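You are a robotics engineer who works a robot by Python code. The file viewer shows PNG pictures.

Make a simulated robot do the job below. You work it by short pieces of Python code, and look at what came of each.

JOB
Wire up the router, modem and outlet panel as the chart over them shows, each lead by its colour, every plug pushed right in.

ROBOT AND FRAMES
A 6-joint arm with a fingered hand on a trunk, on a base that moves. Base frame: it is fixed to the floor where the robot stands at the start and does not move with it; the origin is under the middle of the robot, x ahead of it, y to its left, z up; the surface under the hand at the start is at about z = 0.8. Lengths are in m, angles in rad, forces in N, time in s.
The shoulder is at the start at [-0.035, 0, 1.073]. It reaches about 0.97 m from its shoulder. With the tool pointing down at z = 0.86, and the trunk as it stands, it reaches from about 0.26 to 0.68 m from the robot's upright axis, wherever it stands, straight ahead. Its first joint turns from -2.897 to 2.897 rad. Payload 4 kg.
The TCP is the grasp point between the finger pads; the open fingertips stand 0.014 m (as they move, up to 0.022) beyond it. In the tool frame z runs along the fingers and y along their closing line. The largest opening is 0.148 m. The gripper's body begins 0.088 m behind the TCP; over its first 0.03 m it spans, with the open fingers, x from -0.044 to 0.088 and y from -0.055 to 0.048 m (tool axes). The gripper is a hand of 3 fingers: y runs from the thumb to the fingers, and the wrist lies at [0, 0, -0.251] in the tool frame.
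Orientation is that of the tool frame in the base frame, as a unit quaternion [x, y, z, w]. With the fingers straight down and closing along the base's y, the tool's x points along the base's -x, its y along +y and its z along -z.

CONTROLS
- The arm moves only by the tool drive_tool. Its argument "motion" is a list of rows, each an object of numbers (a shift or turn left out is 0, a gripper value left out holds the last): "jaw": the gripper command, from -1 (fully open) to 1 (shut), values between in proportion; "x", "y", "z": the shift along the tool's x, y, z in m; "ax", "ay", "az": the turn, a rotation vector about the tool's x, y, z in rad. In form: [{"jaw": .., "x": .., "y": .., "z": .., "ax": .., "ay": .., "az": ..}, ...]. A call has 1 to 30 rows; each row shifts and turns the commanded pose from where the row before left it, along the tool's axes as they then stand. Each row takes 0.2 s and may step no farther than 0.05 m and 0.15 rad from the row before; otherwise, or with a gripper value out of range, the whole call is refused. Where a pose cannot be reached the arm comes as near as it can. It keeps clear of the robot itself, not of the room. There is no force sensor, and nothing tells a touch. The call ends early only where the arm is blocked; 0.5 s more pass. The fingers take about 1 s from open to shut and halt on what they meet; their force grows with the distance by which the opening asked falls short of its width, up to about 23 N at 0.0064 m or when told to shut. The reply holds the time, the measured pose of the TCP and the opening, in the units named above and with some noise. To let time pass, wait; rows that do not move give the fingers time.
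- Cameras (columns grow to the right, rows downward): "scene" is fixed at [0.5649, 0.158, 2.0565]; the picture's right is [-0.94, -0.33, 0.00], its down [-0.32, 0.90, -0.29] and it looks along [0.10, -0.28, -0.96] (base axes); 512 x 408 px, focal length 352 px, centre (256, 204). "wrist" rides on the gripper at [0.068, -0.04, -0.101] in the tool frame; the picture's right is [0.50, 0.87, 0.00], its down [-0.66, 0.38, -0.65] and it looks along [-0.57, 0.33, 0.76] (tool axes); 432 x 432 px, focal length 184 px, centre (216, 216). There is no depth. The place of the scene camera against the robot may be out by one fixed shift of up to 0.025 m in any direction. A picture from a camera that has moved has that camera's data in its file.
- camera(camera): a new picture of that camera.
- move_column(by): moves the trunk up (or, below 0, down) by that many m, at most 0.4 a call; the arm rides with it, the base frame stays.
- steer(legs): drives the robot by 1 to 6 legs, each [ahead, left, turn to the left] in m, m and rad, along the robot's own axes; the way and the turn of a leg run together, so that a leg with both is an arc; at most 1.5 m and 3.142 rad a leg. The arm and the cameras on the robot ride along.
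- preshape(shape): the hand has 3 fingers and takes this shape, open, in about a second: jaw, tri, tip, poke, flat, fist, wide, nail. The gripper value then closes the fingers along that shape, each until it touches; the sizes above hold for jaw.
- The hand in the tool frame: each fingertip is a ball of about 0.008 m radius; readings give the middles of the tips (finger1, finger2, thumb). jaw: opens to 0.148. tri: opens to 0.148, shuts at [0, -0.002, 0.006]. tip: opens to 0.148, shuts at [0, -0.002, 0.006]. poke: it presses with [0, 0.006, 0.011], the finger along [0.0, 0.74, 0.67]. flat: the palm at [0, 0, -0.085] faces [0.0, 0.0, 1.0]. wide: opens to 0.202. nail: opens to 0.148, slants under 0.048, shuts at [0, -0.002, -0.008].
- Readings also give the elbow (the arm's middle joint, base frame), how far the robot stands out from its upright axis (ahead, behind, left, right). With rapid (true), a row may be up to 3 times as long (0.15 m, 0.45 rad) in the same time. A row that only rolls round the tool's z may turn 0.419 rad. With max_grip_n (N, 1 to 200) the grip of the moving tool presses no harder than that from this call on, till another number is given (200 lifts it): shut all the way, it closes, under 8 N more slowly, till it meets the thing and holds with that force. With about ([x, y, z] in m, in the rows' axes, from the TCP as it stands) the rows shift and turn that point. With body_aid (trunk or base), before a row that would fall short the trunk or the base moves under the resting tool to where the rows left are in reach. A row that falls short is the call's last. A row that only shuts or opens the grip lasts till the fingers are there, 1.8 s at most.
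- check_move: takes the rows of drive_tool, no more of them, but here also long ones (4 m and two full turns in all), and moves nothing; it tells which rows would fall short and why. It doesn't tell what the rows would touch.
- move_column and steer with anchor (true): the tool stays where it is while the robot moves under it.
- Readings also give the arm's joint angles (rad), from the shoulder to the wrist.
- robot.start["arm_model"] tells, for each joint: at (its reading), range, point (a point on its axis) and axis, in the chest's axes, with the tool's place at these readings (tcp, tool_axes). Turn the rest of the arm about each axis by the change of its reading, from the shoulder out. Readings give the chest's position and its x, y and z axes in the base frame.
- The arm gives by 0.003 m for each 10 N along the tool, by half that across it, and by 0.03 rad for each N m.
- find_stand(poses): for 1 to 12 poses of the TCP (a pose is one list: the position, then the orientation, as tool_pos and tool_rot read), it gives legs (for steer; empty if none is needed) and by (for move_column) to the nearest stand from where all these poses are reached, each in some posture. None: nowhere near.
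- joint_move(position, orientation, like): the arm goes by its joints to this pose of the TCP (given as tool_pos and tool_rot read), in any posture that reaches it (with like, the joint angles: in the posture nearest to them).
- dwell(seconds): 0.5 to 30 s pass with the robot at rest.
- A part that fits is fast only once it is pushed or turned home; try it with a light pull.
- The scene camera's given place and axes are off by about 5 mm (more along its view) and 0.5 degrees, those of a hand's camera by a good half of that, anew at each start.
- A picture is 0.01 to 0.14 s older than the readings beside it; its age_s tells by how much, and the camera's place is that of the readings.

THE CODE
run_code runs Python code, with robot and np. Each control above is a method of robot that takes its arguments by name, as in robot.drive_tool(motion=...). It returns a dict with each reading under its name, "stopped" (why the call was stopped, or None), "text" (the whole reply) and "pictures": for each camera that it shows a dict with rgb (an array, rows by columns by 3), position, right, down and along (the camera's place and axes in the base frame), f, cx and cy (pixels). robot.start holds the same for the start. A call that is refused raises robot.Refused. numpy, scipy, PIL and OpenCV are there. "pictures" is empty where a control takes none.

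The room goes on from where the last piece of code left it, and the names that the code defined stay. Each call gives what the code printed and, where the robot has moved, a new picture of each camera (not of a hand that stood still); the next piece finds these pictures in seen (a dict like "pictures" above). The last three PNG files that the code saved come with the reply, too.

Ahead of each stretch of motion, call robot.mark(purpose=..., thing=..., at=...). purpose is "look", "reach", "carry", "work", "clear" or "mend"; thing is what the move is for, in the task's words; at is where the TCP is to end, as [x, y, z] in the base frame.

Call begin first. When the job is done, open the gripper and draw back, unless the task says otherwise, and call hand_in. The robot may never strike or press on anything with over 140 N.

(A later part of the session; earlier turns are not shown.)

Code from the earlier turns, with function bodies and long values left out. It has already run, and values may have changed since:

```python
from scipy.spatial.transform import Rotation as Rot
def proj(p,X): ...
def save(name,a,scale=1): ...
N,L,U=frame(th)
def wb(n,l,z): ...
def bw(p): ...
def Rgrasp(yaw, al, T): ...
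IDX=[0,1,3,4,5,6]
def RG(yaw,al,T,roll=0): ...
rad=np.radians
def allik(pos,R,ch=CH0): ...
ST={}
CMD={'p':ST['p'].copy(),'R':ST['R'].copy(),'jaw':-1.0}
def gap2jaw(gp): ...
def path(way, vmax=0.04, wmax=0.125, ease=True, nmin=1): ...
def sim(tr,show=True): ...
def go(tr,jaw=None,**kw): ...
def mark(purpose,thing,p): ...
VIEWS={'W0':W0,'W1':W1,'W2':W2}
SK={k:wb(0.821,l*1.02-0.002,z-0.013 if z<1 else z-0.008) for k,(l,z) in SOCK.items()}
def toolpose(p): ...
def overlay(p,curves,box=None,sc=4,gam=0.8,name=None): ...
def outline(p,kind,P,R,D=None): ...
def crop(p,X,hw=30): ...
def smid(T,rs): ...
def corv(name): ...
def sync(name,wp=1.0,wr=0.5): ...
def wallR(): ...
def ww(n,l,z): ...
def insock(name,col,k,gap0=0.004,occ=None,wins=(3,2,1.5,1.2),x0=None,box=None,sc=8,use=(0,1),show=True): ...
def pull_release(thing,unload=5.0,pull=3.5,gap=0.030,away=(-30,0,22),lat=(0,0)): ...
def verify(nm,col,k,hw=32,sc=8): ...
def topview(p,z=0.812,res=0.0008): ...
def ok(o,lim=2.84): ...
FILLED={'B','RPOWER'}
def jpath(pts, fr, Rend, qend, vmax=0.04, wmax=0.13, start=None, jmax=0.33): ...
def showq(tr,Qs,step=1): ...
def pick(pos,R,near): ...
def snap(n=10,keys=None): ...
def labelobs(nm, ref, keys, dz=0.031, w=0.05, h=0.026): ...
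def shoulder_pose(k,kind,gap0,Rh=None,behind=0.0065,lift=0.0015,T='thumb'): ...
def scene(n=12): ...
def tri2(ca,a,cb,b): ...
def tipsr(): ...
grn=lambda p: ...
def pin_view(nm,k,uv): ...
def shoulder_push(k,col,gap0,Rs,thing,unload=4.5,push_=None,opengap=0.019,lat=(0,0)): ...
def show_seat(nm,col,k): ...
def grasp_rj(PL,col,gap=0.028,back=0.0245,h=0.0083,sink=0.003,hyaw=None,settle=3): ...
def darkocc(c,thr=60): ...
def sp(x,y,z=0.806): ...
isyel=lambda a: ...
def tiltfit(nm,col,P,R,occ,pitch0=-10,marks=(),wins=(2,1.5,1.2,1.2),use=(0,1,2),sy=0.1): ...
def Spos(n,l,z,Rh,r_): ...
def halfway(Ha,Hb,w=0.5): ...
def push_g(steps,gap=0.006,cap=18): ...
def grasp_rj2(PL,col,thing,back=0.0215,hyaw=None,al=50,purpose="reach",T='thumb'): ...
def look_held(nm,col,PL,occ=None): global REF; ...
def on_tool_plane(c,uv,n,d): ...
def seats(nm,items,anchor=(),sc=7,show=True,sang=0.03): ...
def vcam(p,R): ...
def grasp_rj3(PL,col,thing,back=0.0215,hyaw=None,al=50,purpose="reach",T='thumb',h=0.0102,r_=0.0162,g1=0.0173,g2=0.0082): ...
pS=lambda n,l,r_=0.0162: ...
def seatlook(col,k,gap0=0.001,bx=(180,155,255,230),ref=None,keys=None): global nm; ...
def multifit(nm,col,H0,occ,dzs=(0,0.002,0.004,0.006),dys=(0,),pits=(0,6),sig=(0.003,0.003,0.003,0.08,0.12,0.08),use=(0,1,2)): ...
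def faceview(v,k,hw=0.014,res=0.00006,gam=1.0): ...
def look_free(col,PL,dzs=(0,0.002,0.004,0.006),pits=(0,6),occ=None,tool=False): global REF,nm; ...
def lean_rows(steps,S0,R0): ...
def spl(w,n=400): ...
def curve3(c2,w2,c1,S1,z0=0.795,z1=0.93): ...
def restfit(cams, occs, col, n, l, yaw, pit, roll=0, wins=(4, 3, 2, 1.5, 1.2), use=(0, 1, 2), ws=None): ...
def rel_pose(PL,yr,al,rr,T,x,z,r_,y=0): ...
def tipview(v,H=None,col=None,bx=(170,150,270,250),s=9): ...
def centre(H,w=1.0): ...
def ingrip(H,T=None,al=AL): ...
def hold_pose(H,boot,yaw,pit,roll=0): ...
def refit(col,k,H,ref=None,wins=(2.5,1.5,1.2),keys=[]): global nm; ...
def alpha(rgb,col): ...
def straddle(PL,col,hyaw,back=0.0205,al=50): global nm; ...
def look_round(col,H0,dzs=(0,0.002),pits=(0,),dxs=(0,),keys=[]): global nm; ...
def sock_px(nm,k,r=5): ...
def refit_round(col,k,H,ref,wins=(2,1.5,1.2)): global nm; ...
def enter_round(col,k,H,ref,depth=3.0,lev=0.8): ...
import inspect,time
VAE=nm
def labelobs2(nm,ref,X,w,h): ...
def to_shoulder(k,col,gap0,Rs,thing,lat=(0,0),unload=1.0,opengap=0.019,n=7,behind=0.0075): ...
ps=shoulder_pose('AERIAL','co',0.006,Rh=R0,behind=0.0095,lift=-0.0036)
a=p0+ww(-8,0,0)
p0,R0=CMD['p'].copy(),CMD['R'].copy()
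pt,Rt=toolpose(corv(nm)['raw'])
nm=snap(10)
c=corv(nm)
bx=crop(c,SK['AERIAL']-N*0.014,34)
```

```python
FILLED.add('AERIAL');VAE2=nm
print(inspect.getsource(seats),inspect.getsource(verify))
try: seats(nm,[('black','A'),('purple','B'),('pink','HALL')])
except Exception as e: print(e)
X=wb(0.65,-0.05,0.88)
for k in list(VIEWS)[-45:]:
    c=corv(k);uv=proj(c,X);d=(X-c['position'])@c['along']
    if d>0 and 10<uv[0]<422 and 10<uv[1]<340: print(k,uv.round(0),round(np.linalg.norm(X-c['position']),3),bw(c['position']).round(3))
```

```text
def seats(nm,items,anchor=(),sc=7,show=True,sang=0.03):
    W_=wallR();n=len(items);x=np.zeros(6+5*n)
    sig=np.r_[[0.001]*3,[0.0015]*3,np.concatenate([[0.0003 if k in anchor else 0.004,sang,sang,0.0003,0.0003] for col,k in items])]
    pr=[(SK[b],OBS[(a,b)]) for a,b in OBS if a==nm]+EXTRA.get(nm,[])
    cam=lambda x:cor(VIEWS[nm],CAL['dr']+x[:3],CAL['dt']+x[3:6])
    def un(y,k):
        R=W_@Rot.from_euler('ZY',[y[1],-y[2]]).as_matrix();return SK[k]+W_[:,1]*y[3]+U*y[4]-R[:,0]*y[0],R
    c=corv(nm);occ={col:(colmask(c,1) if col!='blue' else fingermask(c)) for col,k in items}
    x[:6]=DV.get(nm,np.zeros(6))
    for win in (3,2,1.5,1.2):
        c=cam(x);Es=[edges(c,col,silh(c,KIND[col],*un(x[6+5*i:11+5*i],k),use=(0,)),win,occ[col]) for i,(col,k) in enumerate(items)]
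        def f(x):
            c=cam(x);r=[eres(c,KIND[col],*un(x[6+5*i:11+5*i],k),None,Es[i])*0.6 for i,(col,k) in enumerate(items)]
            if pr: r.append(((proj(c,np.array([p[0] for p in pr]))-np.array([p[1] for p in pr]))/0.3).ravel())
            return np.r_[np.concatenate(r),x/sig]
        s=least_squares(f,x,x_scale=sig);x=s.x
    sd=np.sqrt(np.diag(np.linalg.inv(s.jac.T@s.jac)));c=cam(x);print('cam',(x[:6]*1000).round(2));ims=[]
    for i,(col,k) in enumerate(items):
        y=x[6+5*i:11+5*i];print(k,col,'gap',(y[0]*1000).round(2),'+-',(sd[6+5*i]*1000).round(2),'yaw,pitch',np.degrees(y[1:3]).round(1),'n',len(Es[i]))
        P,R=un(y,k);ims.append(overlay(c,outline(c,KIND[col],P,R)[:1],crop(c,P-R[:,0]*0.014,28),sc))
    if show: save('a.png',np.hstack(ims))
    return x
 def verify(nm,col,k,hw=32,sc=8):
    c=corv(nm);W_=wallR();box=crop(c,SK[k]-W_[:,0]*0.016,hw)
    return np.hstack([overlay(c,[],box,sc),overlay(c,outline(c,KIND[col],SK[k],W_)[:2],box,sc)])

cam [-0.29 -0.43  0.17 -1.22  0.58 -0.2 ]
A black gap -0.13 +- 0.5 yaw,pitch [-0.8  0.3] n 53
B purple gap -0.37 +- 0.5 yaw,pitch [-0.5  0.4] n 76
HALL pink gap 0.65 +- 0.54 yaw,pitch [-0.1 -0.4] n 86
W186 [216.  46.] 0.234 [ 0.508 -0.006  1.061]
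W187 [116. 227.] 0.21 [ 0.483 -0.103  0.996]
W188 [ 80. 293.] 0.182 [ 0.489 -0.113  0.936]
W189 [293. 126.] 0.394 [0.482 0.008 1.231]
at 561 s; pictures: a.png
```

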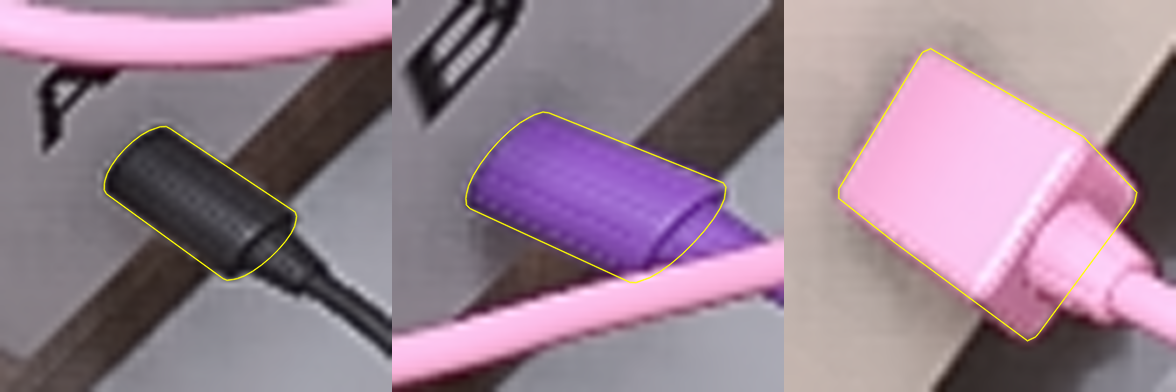

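```python
save('a.png',overlay(corv('W186'),[],(130,0,432,200),5,gam=0.8))
save('b.png',overlay(corv('W187'),[],(0,60,432,432),3,gam=0.8))
save('c.png',overlay(corv('W189'),[],(200,40,432,280),5,gam=0.8))
```

```text
at 561 s; pictures: a.png, b.png, c.png
```

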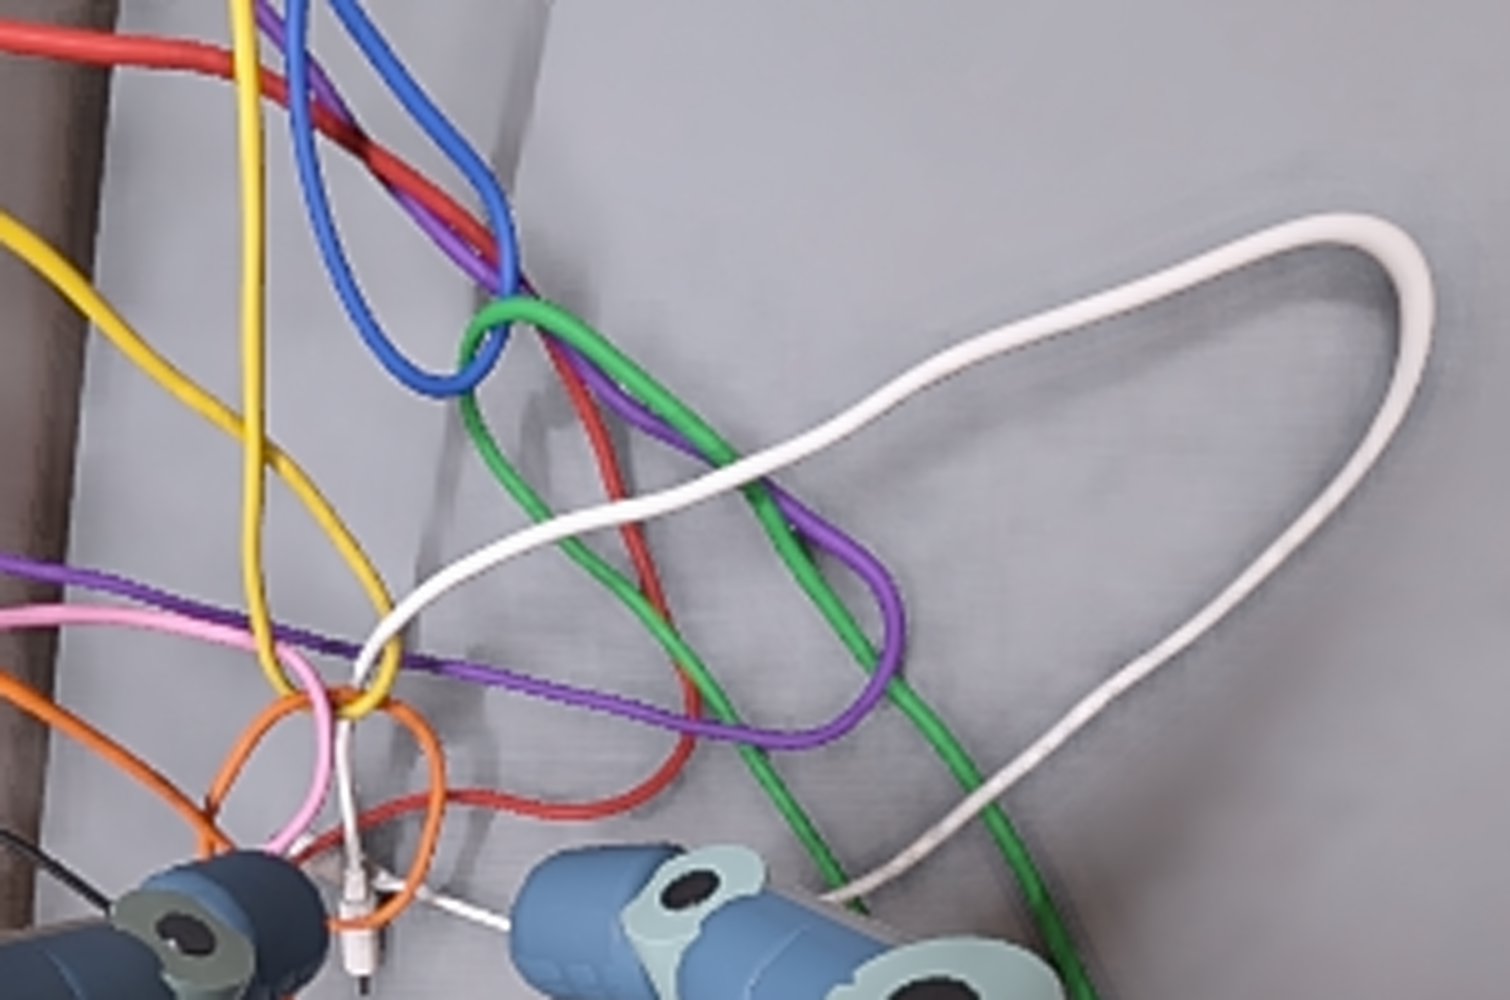

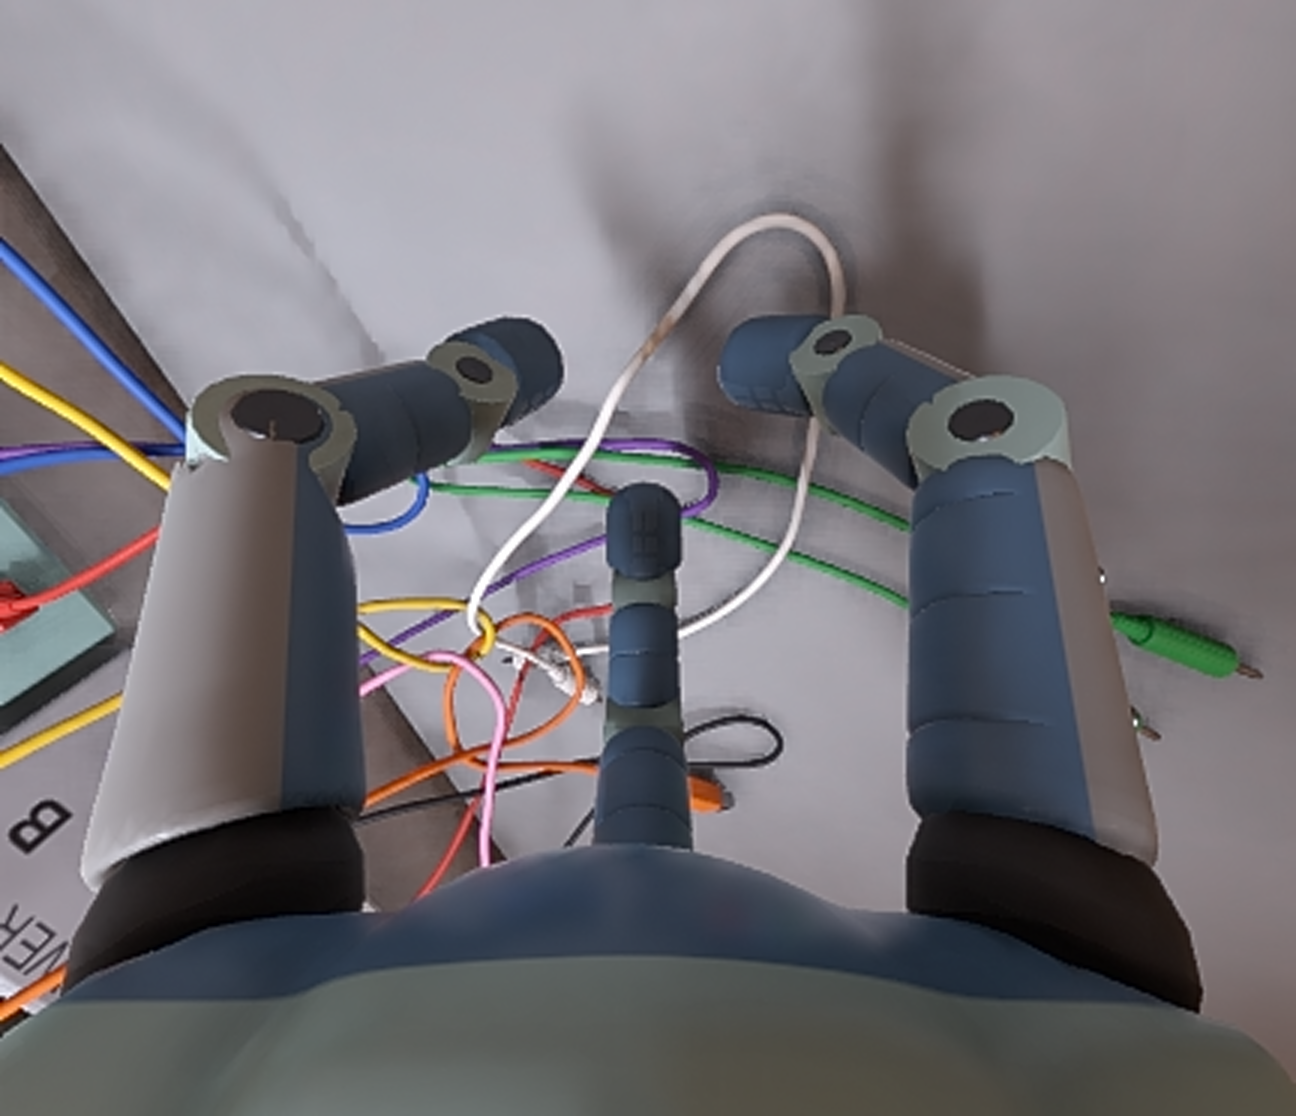

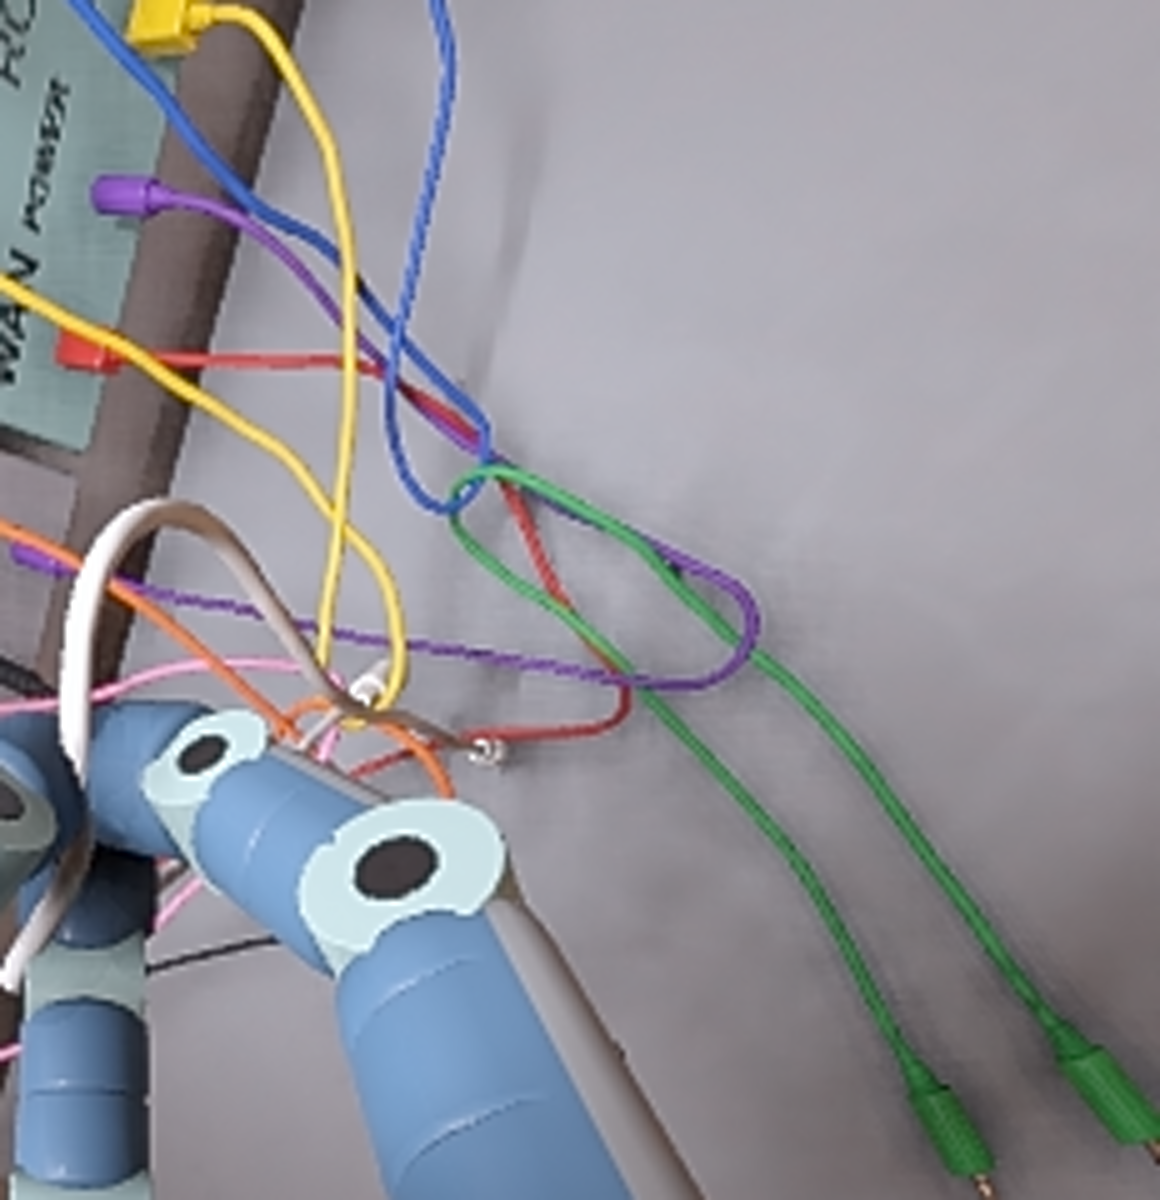

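```python
c6,c7,c9=corv('W186'),corv('W187'),corv('W189')
gr6=np.array([(470,345),(490,315),(520,308),(560,325),(620,370),(700,435),(760,495),(800,565),(850,635),(900,692),(960,765),(1010,850),(1075,980)])/5+[130,0]
gr9=np.array([(455,495),(475,475),(500,472),(540,487),(600,518),(640,542),(680,590),(740,640),(800,695),(870,775),(940,880),(1030,1000)])/5+[200,40]
gr7=np.array([(485,457),(540,453),(600,455),(660,460),(740,470),(820,492),(905,522)])/3+[0,60]
print('right leg from W186 x W187');o1=curve3(c7,gr7,c6,spl(gr6),z1=0.93)
print('W189 x W186');o2=curve3(c9,gr9,c6,spl(gr6),z1=0.93)
print('blue tip',tri2(c6,np.array([445,388])/5+[130,0],c9,np.array([445,510])/5+[200,40]).round(3))
print('green top',tri2(c6,np.array([510,308])/5+[130,0],c9,np.array([490,471])/5+[200,40]).round(3))
print('blue cross',tri2(c9,np.array([400,335])/5+[200,40],c6,np.array([300,-20])/5+[130,0]).round(3))
print('purple x right',tri2(c6,np.array([890,678])/5+[130,0],c9,np.array([750,648])/5+[200,40]).round(3))
print('purple x left',tri2(c6,np.array([742,738])/5+[130,0],c9,np.array([640,684])/5+[200,40]).round(3))
print('yellow tip',tri2(c6,np.array([345,712])/5+[130,0],c9,np.array([358,722])/5+[200,40]).round(3))
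sc=scene(6);tv=topview(sc);save('a.png',tv)
```

```text
right leg from W186 x W187
(162, 212) [[0.62, -0.043, 0.844]]
(180, 211) [[0.602, -0.038, 0.837]]
(200, 212) [[0.583, -0.03, 0.828]]
(220, 213) [[0.566, -0.018, 0.815]]
(247, 217) [[0.538, -0.004, 0.807]]
(273, 224) [[0.51, 0.011, 0.804]]
(302, 234) [[0.482, 0.033, 0.798]]
W189 x W186
(291, 139) []
(295, 135) [[0.651, -0.04, 0.856]]
(300, 134) [[0.631, -0.039, 0.882]]
(308, 137) [[0.597, -0.031, 0.929]]
(320, 144) []
(328, 148) []
(336, 158) []
(348, 168) [[0.553, -0.01, 0.796]]
(360, 179) [[0.527, 0.003, 0.795]]
(374, 195) [[0.493, 0.02, 0.863]]
(388, 216) []
(406, 240) []
blue tip [ 0.664 -0.031  0.843  2.075]
green top [ 0.649 -0.047  0.849  2.058]
blue cross [ 0.683 -0.076  0.89   0.464]
purple x right [ 0.551 -0.009  0.781  0.048]
purple x left [0.578 0.016 0.789 0.611]
yellow tip [0.69  0.057 0.809 5.911]
at 561 s; pictures: a.png
```

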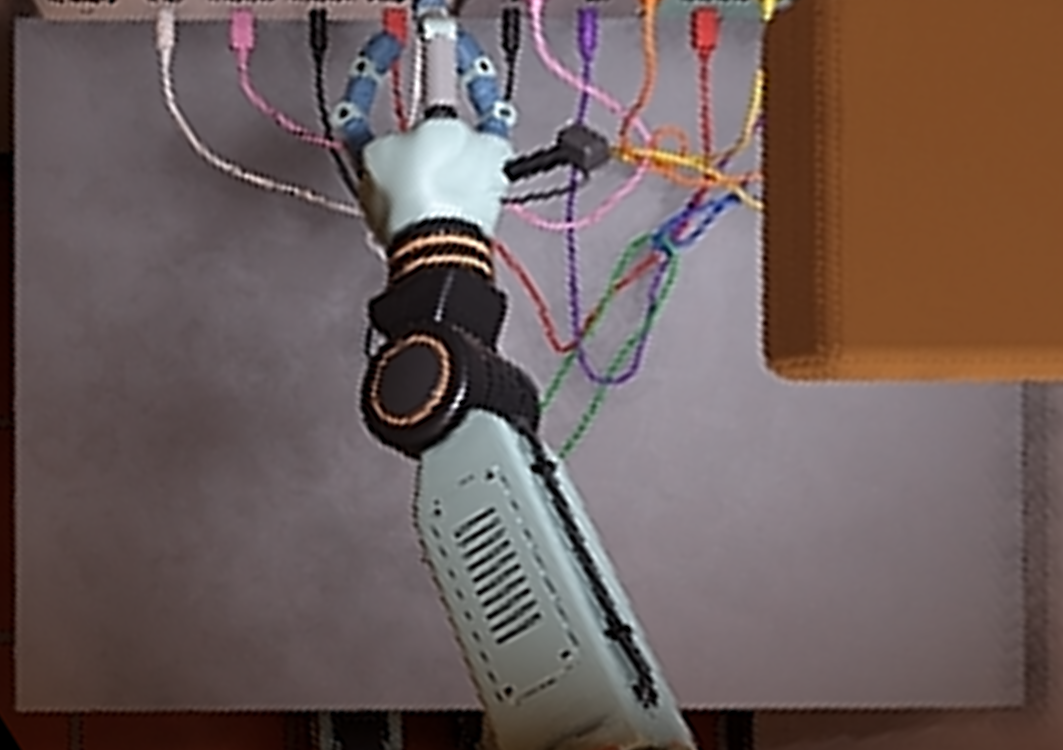

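```python
gl6=np.array([(468,400),(485,450),(530,505),(580,555),(640,605),(700,680),(750,750),(800,825),(860,905)])/5+[130,0]
gl7=np.array([(430,487),(470,488),(520,490),(600,495),(700,525),(790,556)])/3+[0,60]
print('left leg');curve3(c7,gl7,c6,spl(gl6),z1=0.9)
pu6=np.array([(400,195),(450,240),(500,285),(570,355),(620,408),(690,445),(780,497),(850,550),(890,610)])/5+[130,0]
pu7=np.array([(495,446),(560,443),(620,442),(670,446)])/3+[0,60]
print('purple');curve3(c7,pu7,c6,spl(pu6),z1=0.9)
def Rx_(yaw,al):
    d=N*np.cos(rad(yaw))+L*np.sin(rad(yaw));z=np.sin(rad(al))*d-np.cos(rad(al))*U;x=-(np.cos(rad(al))*d+np.sin(rad(al))*U)
    return np.array([x,np.cross(z,x),z]).T
for yw,al in ((-20,20),(-20,10),(-20,30)):
    R=Rx_(yw,al);print(yw,al,[q[IDX].round(2) for q in allik(wb(0.605,-0.039,0.832),R,ST['ch'])])
for p,yw,al in (((0.55,0.02,1.05),-5,45),((0.5,0.12,1.23),20,70),((0.55,0.2,1.24),20,70),((0.64,0.39,1.22),25,70),((0.35,0.39,0.84),30,10)):
    print(p,[q[IDX].round(2) for q in allik(wb(*p),RG(rad(yw),rad(al),'thumb'),ST['ch'])])
```

```text
left leg
(143, 222) [[0.66, -0.032, 0.837]]
(157, 223) [[0.655, -0.021, 0.822]]
(173, 223) [[0.638, -0.012, 0.813]]
(200, 225) [[0.604, -0.001, 0.806]]
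(233, 235) [[0.563, 0.021, 0.804]]
(263, 245) [[0.528, 0.04, 0.805]]
purple
(165, 209) [[0.628, -0.04, 0.827]]
(187, 208) [[0.599, -0.036, 0.825]]
(207, 207) [[0.576, -0.031, 0.823]]
(223, 209) [[0.558, -0.025, 0.819]]
-20 20 [array([ 0.16,  0.48,  1.97, -0.23,  0.18, -1.15])]
-20 10 [array([ 0.17,  0.53,  1.82, -0.  ,  0.46, -1.38])]
-20 30 [array([ 0.14,  0.46,  2.11,  0.67, -0.14, -2.04]), array([ 0.14,  0.46,  2.11, -2.47,  0.14,  1.11])]
(0.55, 0.02, 1.05) [array([ 0.09, -0.17,  2.37, -0.93, -0.02, -2.21]), array([ 0.09, -0.17,  2.37,  2.21,  0.02,  0.94])]
(0.5, 0.12, 1.23) [array([ 0.13, -0.59,  2.43, -1.43, -0.46, -1.87]), array([ 0.13, -0.59,  2.43,  1.71,  0.46,  1.27])]
(0.55, 0.2, 1.24) [array([-0.27, -0.43,  2.29, -0.55, -0.12, -2.66]), array([-0.27, -0.43,  2.29,  2.59,  0.12,  0.48])]
(0.64, 0.39, 1.22) [array([-0.63,  0.03,  1.89, -2.18,  0.26, -0.97]), array([-0.63,  0.03,  1.89,  0.96, -0.26,  2.17])]
(0.35, 0.39, 0.84) [array([-0.91,  0.39,  2.21, -0.64,  0.33, -2.18]), array([-0.91,  0.39,  2.21,  2.5 , -0.33,  0.97])]
at 561 s; pictures: none, as the robot has not moved
```

```python
def Rcage(yaw,al,tilt):
    R=Rx_(yaw,al);return R@Rot.from_rotvec([rad(tilt),0,0]).as_matrix()
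G=wb(0.604,-0.039,0.838)
for al,t in ((18,10),(18,12),(20,12),(22,12),(18,-10)):
    R=Rcage(-18,al,t);print(al,t,bw(R[:,2]).round(2),[q[IDX].round(2) for q in allik(G+R[:,2]*0.007,R,ST['ch'])])
Rg=Rcage(-18,19,11)
ph=G-Rg[:,2]*0.045
p1=wb(0.575,0.045,0.985)
qh=pick(ph,Rg,np.r_[0,0,0,0,2.3,-0.3,2.5]);print(qh[IDX])
tr,Qs=jpath([wb(0.68,0.15,1.10),p1,ph-Rg[:,2]*0.03,ph],[0.2,0.8,1.0,1.0],Rg,qh)
showq(tr,Qs);o=sim(tr,False);print(ok(o),o[-1].round(2))
for i,(p,R) in enumerate(tr):
    cp=p+R@np.array([0.068,-0.04,-0.101]);cam=vcam(p,R) 
    print(i,bw(cp).round(3),proj(cam,G).round(0))
```

```text
18 10 [ 0.24 -0.26 -0.94] [array([ 0.08,  0.51,  1.91, -0.69,  0.37, -0.68]), array([ 0.08,  0.51,  1.91,  2.45, -0.37,  2.46])]
18 12 [ 0.22 -0.29 -0.93] [array([ 0.06,  0.52,  1.9 , -0.75,  0.4 , -0.61]), array([ 0.06,  0.52,  1.9 ,  2.39, -0.4 ,  2.53])]
20 12 [ 0.25 -0.3  -0.92] [array([ 0.06,  0.51,  1.93, -0.86,  0.37, -0.49]), array([ 0.06,  0.51,  1.93,  2.28, -0.37,  2.66])]
22 12 [ 0.28 -0.31 -0.91] [array([ 0.05,  0.51,  1.95, -1.  ,  0.35, -0.34]), array([ 0.05,  0.51,  1.95,  2.14, -0.35,  2.8 ])]
18 -10 [ 0.34  0.07 -0.94] [array([ 0.26,  0.5 ,  1.95,  0.78,  0.28, -2.26]), array([ 0.26,  0.5 ,  1.95, -2.36, -0.28,  0.88])]
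[ 0.0395  0.3874  1.9605  2.4748 -0.4428  2.4637]
[-0.26  0.18  1.91  0.97 -0.32  2.34] [0.73  0.171 1.108] wrist [0.51 0.17 1.23] z [ 0.88 -0.01 -0.47]
[-0.27  0.12  1.98  1.09 -0.33  2.35] [0.704 0.161 1.105] wrist [0.49 0.17 1.23] z [ 0.86 -0.03 -0.5 ]
[-0.27  0.08  2.03  1.21 -0.34  2.36] [0.682 0.151 1.101] wrist [0.47 0.17 1.23] z [ 0.85 -0.06 -0.53]
[-0.28  0.05  2.07  1.32 -0.35  2.37] [0.664 0.141 1.095] wrist [0.46 0.16 1.24] z [ 0.82 -0.08 -0.56]
[-0.27  0.02  2.11  1.43 -0.35  2.38] [0.647 0.131 1.086] wrist [0.45 0.16 1.24] z [ 0.8  -0.11 -0.6 ]
[-0.26  0.    2.14  1.54 -0.36  2.39] [0.631 0.119 1.075] wrist [0.44 0.15 1.23] z [ 0.76 -0.13 -0.63]
[-0.25 -0.01  2.16  1.65 -0.37  2.4 ] [0.617 0.108 1.062] wrist [0.43 0.15 1.23] z [ 0.73 -0.16 -0.67]
[-0.24 -0.01  2.18  1.75 -0.38  2.4 ] [0.604 0.096 1.049] wrist [0.43 0.14 1.23] z [ 0.69 -0.18 -0.7 ]
[-0.22 -0.    2.19  1.85 -0.39  2.41] [0.593 0.084 1.035] wrist [0.43 0.14 1.22] z [ 0.64 -0.2  -0.74]
[-0.2   0.01  2.19  1.95 -0.4   2.42] [0.584 0.072 1.02 ] wrist [0.43 0.13 1.21] z [ 0.59 -0.22 -0.77]
[-0.17  0.04  2.19  2.05 -0.41  2.43] [0.577 0.06  1.005] wrist [0.44 0.12 1.21] z [ 0.54 -0.24 -0.8 ]
[-0.14  0.07  2.17  2.14 -0.41  2.44] [0.575 0.048 0.989] wrist [0.45 0.11 1.2 ] z [ 0.49 -0.25 -0.83]
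[-0.11  0.11  2.14  2.23 -0.42  2.44] [0.576 0.035 0.973] wrist [0.46 0.1  1.19] z [ 0.45 -0.26 -0.86]
[-0.07  0.16  2.1   2.32 -0.43  2.45] [0.578 0.021 0.958] wrist [0.48 0.09 1.18] z [ 0.4  -0.27 -0.88]
[-0.03  0.21  2.07  2.4  -0.44  2.46] [0.581 0.005 0.94 ] wrist [0.49 0.07 1.17] z [ 0.35 -0.27 -0.9 ]
[ 0.02  0.29  2.02  2.47 -0.44  2.46] [ 0.585 -0.014  0.915] wrist [0.51 0.05 1.14] z [ 0.29 -0.27 -0.92]
[ 0.04  0.36  1.98  2.47 -0.44  2.46] [ 0.59  -0.024  0.89 ] wrist [0.53 0.05 1.12] z [ 0.26 -0.28 -0.93]
[ 0.04  0.39  1.96  2.47 -0.44  2.46] [ 0.593 -0.026  0.88 ] wrist [0.53 0.04 1.11] z [ 0.24 -0.28 -0.93]
True [ 0.04  0.39  1.96  2.47 -0.44  2.46  0.    0.59 -0.03  0.88  0.53  0.04  1.11]
0 [0.657 0.101 1.187] [842. 114.]
1 [0.629 0.09  1.181] [774.  32.]
2 [0.603 0.081 1.172] [703. -31.]
3 [0.581 0.072 1.163] [628. -73.]
4 [0.56  0.063 1.151] [544. -92.]
5 [0.54  0.055 1.138] [462. -90.]
6 [0.522 0.048 1.125] [390. -73.]
7 [0.506 0.042 1.111] [332. -47.]
8 [0.492 0.036 1.097] [287. -17.]
9 [0.48  0.031 1.083] [253.  13.]
10 [0.472 0.026 1.069] [231.  42.]
11 [0.468 0.022 1.055] [216.  68.]
12 [0.469 0.017 1.04 ] [209.  90.]
13 [0.471 0.012 1.027] [207. 110.]
14 [0.474 0.005 1.011] [209. 130.]
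15 [ 0.481 -0.005  0.989] [216. 153.]
16 [ 0.488 -0.013  0.968] [217. 170.]
17 [ 0.493 -0.015  0.959] [217. 176.]
at 561 s; pictures: none, as the robot has not moved
```

```python
mark("reach","green lead's cord",G+Rg[:,2]*0.007)
go(tr,jaw=gap2jaw(0.038),max_grip_n=200)
nm=snap(10,keys=[]);c=corv(nm);VG1=nm;sync(nm,1.0)
RL=np.array([wb(*x[0]) for x in o1]);
save('a.png',overlay(c,[(p,(255,0,0)) for p in RL]+[(G,(255,255,0))],(110,60,330,260),6,gam=0.8))
sc=scene(6);tv=topview(sc);save('b.png',tv)
```

```text
t 565.4 at [ 0.5942 -0.0269  0.879 ] err mm [ 1.2317 -0.5328 -0.7666] rot err deg [-0.1   0.12 -0.17] gap 0.0387 q [ 0.035  0.393  1.95   2.477 -0.454  2.464]
W230 sockets []
sync mm [ 1.104  -0.1777 -0.1223] deg [-0.13  0.08 -0.17]
at 565 s; pictures: scene, wrist, a.png, b.png
```

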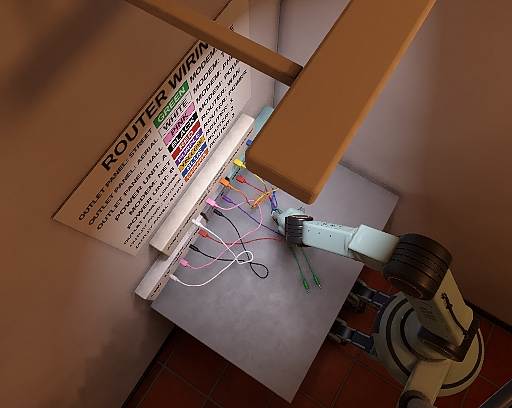

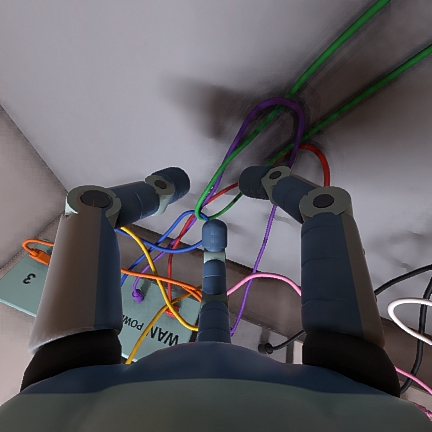

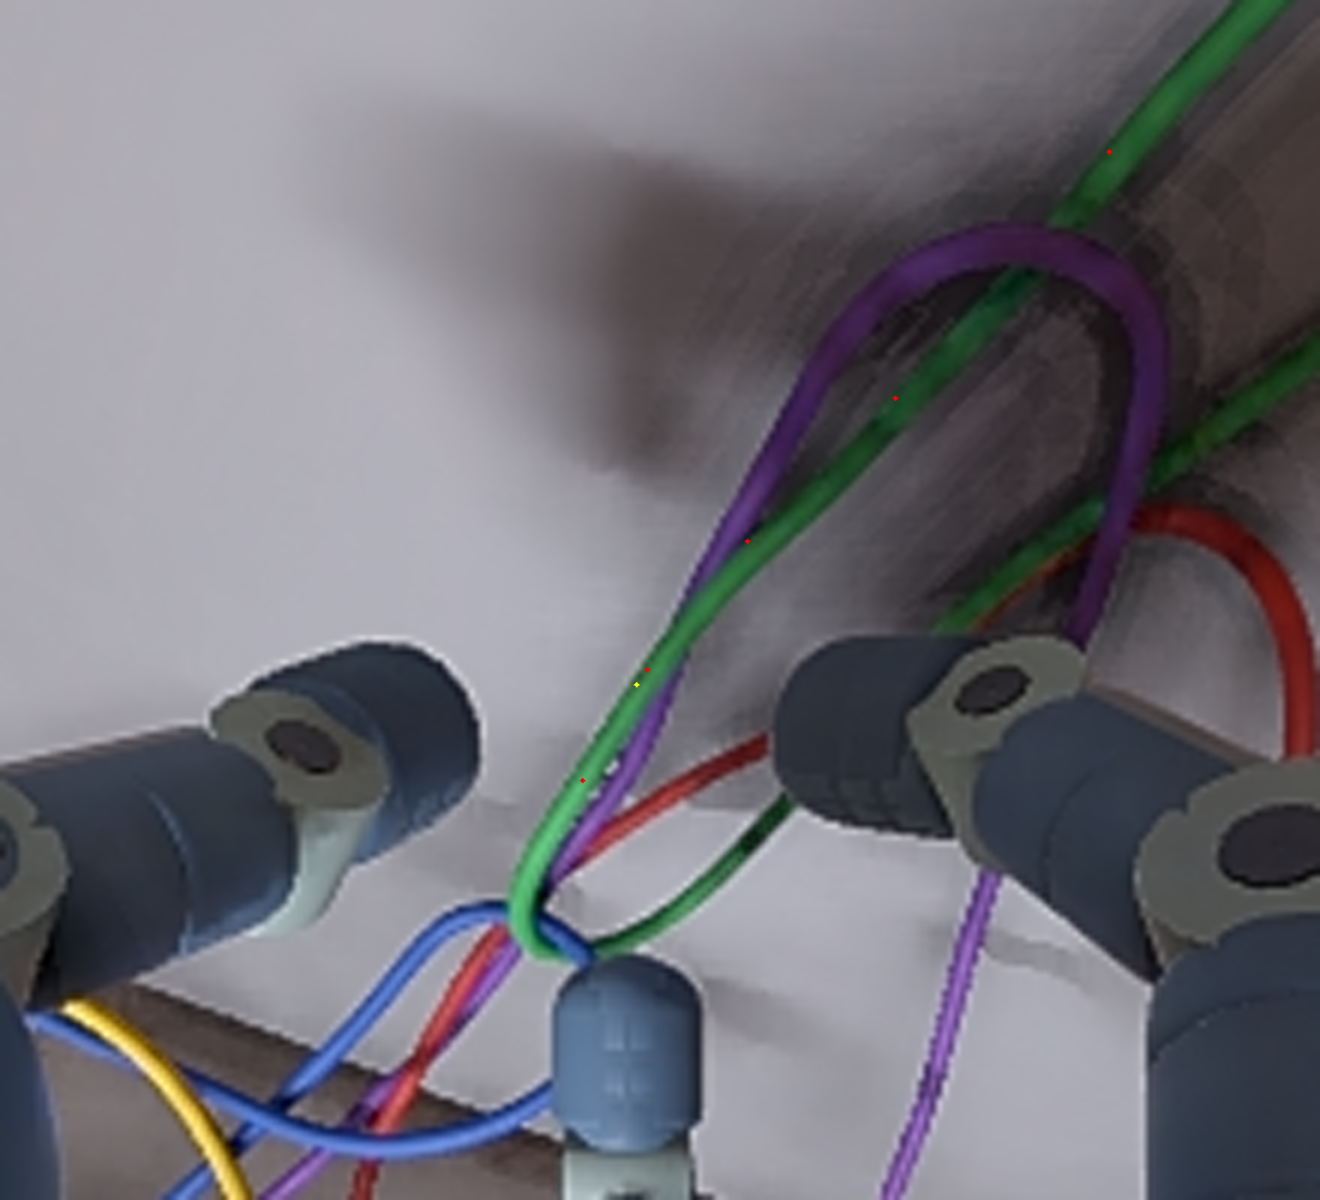

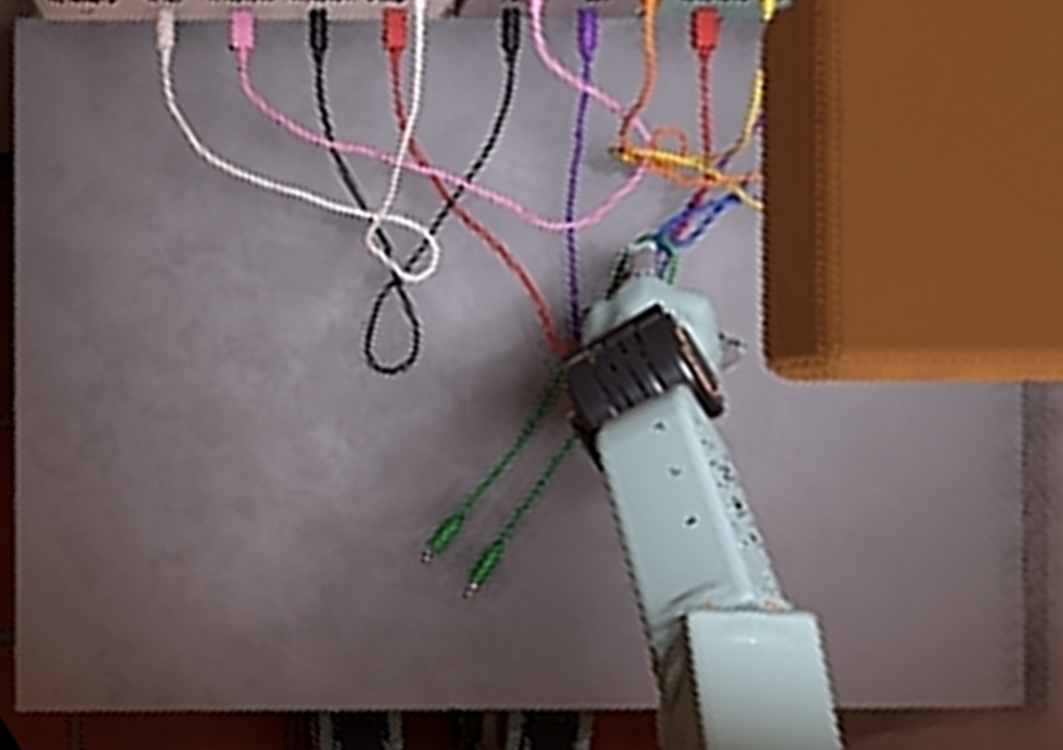

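```python
pu0=np.array([(900,280),(830,360),(770,470),(720,560),(682,655),(640,755),(600,820),(560,875),(510,960),(460,1020)])/6+[110,60]
gr0=np.array([(1120,165),(1010,290),(900,410),(800,510),(720,595),(660,670),(590,775),(545,845),(522,905)])/6+[110,60]
print('purple');op=curve3(c7,pu7,c,spl(pu0),z1=0.9)
print('green');og=curve3(c7,gr7,c,spl(gr0),z1=0.9)
print('purple (W186)');op6=curve3(c6,pu6,c,spl(pu0),z1=0.9)
c8=corv('W188')
save('a.png',overlay(c7,[(p,(255,0,0)) for p in RL],(150,190,260,240),12,gam=0.8))
save('b.png',overlay(c8,[(p,(255,0,0)) for p in RL],(100,200,300,320),7,gam=0.8))
```

```text
purple
(165, 209) [[0.631, -0.039, 0.824]]
(187, 208) [[0.601, -0.035, 0.823]]
(207, 207) [[0.577, -0.03, 0.82]]
(223, 209) [[0.558, -0.025, 0.82]]
green
(162, 212) [[0.621, -0.043, 0.843]]
(180, 211) [[0.604, -0.037, 0.834]]
(200, 212) [[0.585, -0.028, 0.824]]
(220, 213) [[0.568, -0.016, 0.811]]
(247, 217) []
(273, 224) []
(302, 234) []
purple (W186)
(210, 39) []
(220, 48) [[0.649, -0.051, 0.874]]
(230, 57) [[0.631, -0.045, 0.881]]
(244, 71) [[0.623, -0.041, 0.863]]
(254, 82) [[0.615, -0.037, 0.849]]
(268, 89) [[0.589, -0.031, 0.87]]
(286, 99) [[0.574, -0.03, 0.856]]
(300, 110) [[0.561, -0.027, 0.838]]
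(308, 122) [[0.553, -0.021, 0.815]]
at 565 s; pictures: a.png, b.png
```

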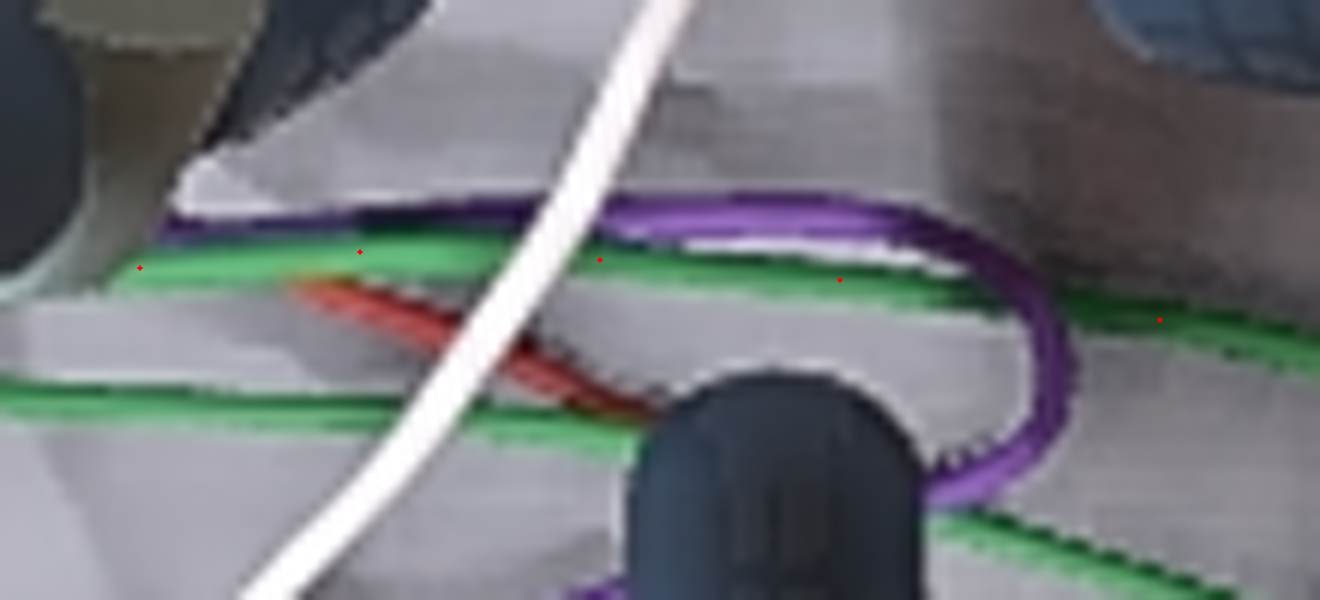

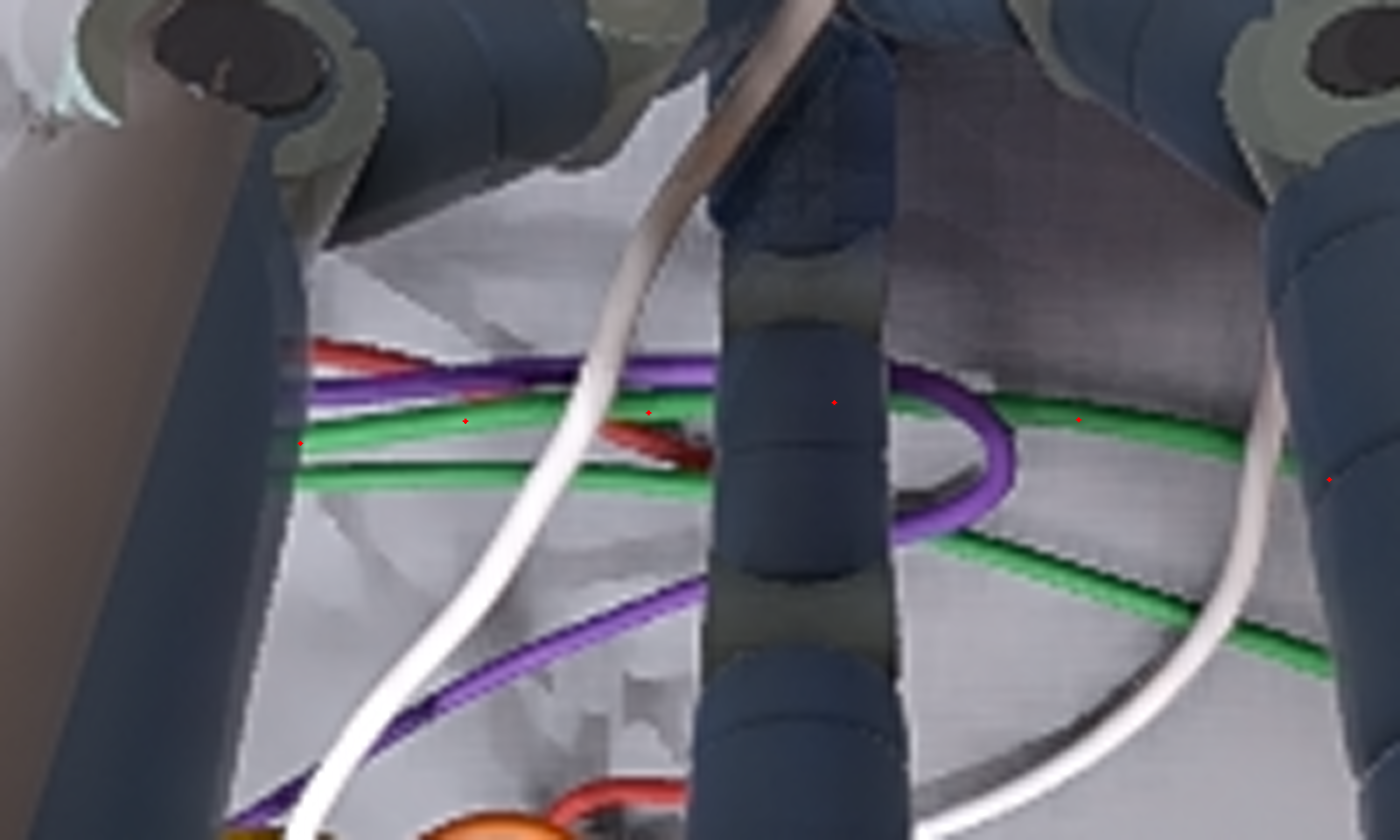

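```python
bl0=np.array([(290,1095),(350,1020),(420,940),(470,912),(520,912),(570,940),(590,960)])/6+[110,60]
bl6=np.array([(340,0),(420,110),(490,190),(510,260),(500,330),(470,378),(445,388)])/5+[130,0]
ob=curve3(c,bl0,c6,spl(bl6),z1=0.9)
G=wb(0.615,-0.041,0.8395)
Rg=Rcage(-17,19,11)
pg=G+Rg@np.array([0,0.004,0.003])
pts={'green':[x[0] for x in og if x]+[np.array([0.649,-0.047,0.849])],'purple':[x[0] for x in op if x],'blue':[x[0] for x in ob if x],'left':[np.array(x) for x in ((0.66,-0.032,0.837),(0.655,-0.021,0.822),(0.638,-0.012,0.813),(0.604,-0.001,0.806))]}
for k,v in pts.items(): print(k,[((wb(*x)-pg)@Rg*1000).round(0).tolist() for x in v])
r=21;print('tips',(0.866*r,r/2,6),(0,-r,6))
```

```text
(158, 242) [[0.677, -0.077, 0.885]]
(168, 230) [[0.694, -0.081, 0.859]]
(180, 217) [[0.656, -0.064, 0.859]]
(188, 212) [[0.65, -0.057, 0.853]]
(197, 212) [[0.648, -0.049, 0.852]]
(205, 217) [[0.647, -0.039, 0.854]]
(208, 220) [[0.647, -0.035, 0.856]]
green [[-7.0, -5.0, -5.0], [13.0, -3.0, -2.0], [35.0, 1.0, 0.0], [59.0, 8.0, 4.0], [-35.0, 1.0, -2.0]]
purple [[-9.0, 6.0, 15.0], [19.0, -0.0, 7.0], [43.0, -3.0, 3.0], [62.0, -6.0, -4.0]]
blue [[-81.0, -24.0, -20.0], [-89.0, -17.0, 10.0], [-50.0, -15.0, -5.0], [-41.0, -9.0, -3.0], [-36.0, -2.0, -4.0], [-33.0, 6.0, -10.0], [-33.0, 10.0, -12.0]]
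left [[-37.0, 20.0, 8.0], [-25.0, 31.0, 18.0], [-4.0, 35.0, 19.0], [32.0, 35.0, 14.0]]
tips (18.186, 10.5, 6) (0, -21, 6)
at 565 s; pictures: none, as the robot has not moved
```

```python
pg=G+Rg@np.array([0.001,0.0035,0.0015])
tr=path([(pg-Rg[:,2]*0.018,Rg),(pg,Rg)],vmax=0.02);print(ok(sim(tr,False)))
go(tr,jaw=gap2jaw(0.024))
nm=snap(10,keys=[]);c=corv(nm);VG2=nm;sync(nm,1.0)
P3=lambda v:[wb(*x) for x in v]
save('a.png',overlay(c,[(p,(255,0,0)) for p in P3(pts['green'])]+[(p,(255,255,0)) for p in P3(pts['purple'])],(140,100,300,260),7,gam=0.7))
```

```text
True
t 566.6 at [ 0.6147 -0.0389  0.8377] err mm [-0.9954 -0.9361  0.5492] rot err deg [-0.15  0.16  0.01] gap 0.0242 q [ 0.059  0.513  1.883  2.419 -0.394  2.491]
W231 sockets []
sync mm [-0.3506 -0.5693 -0.1544] deg [-0.17  0.2   0.05]
at 567 s; pictures: scene, wrist, a.png
```

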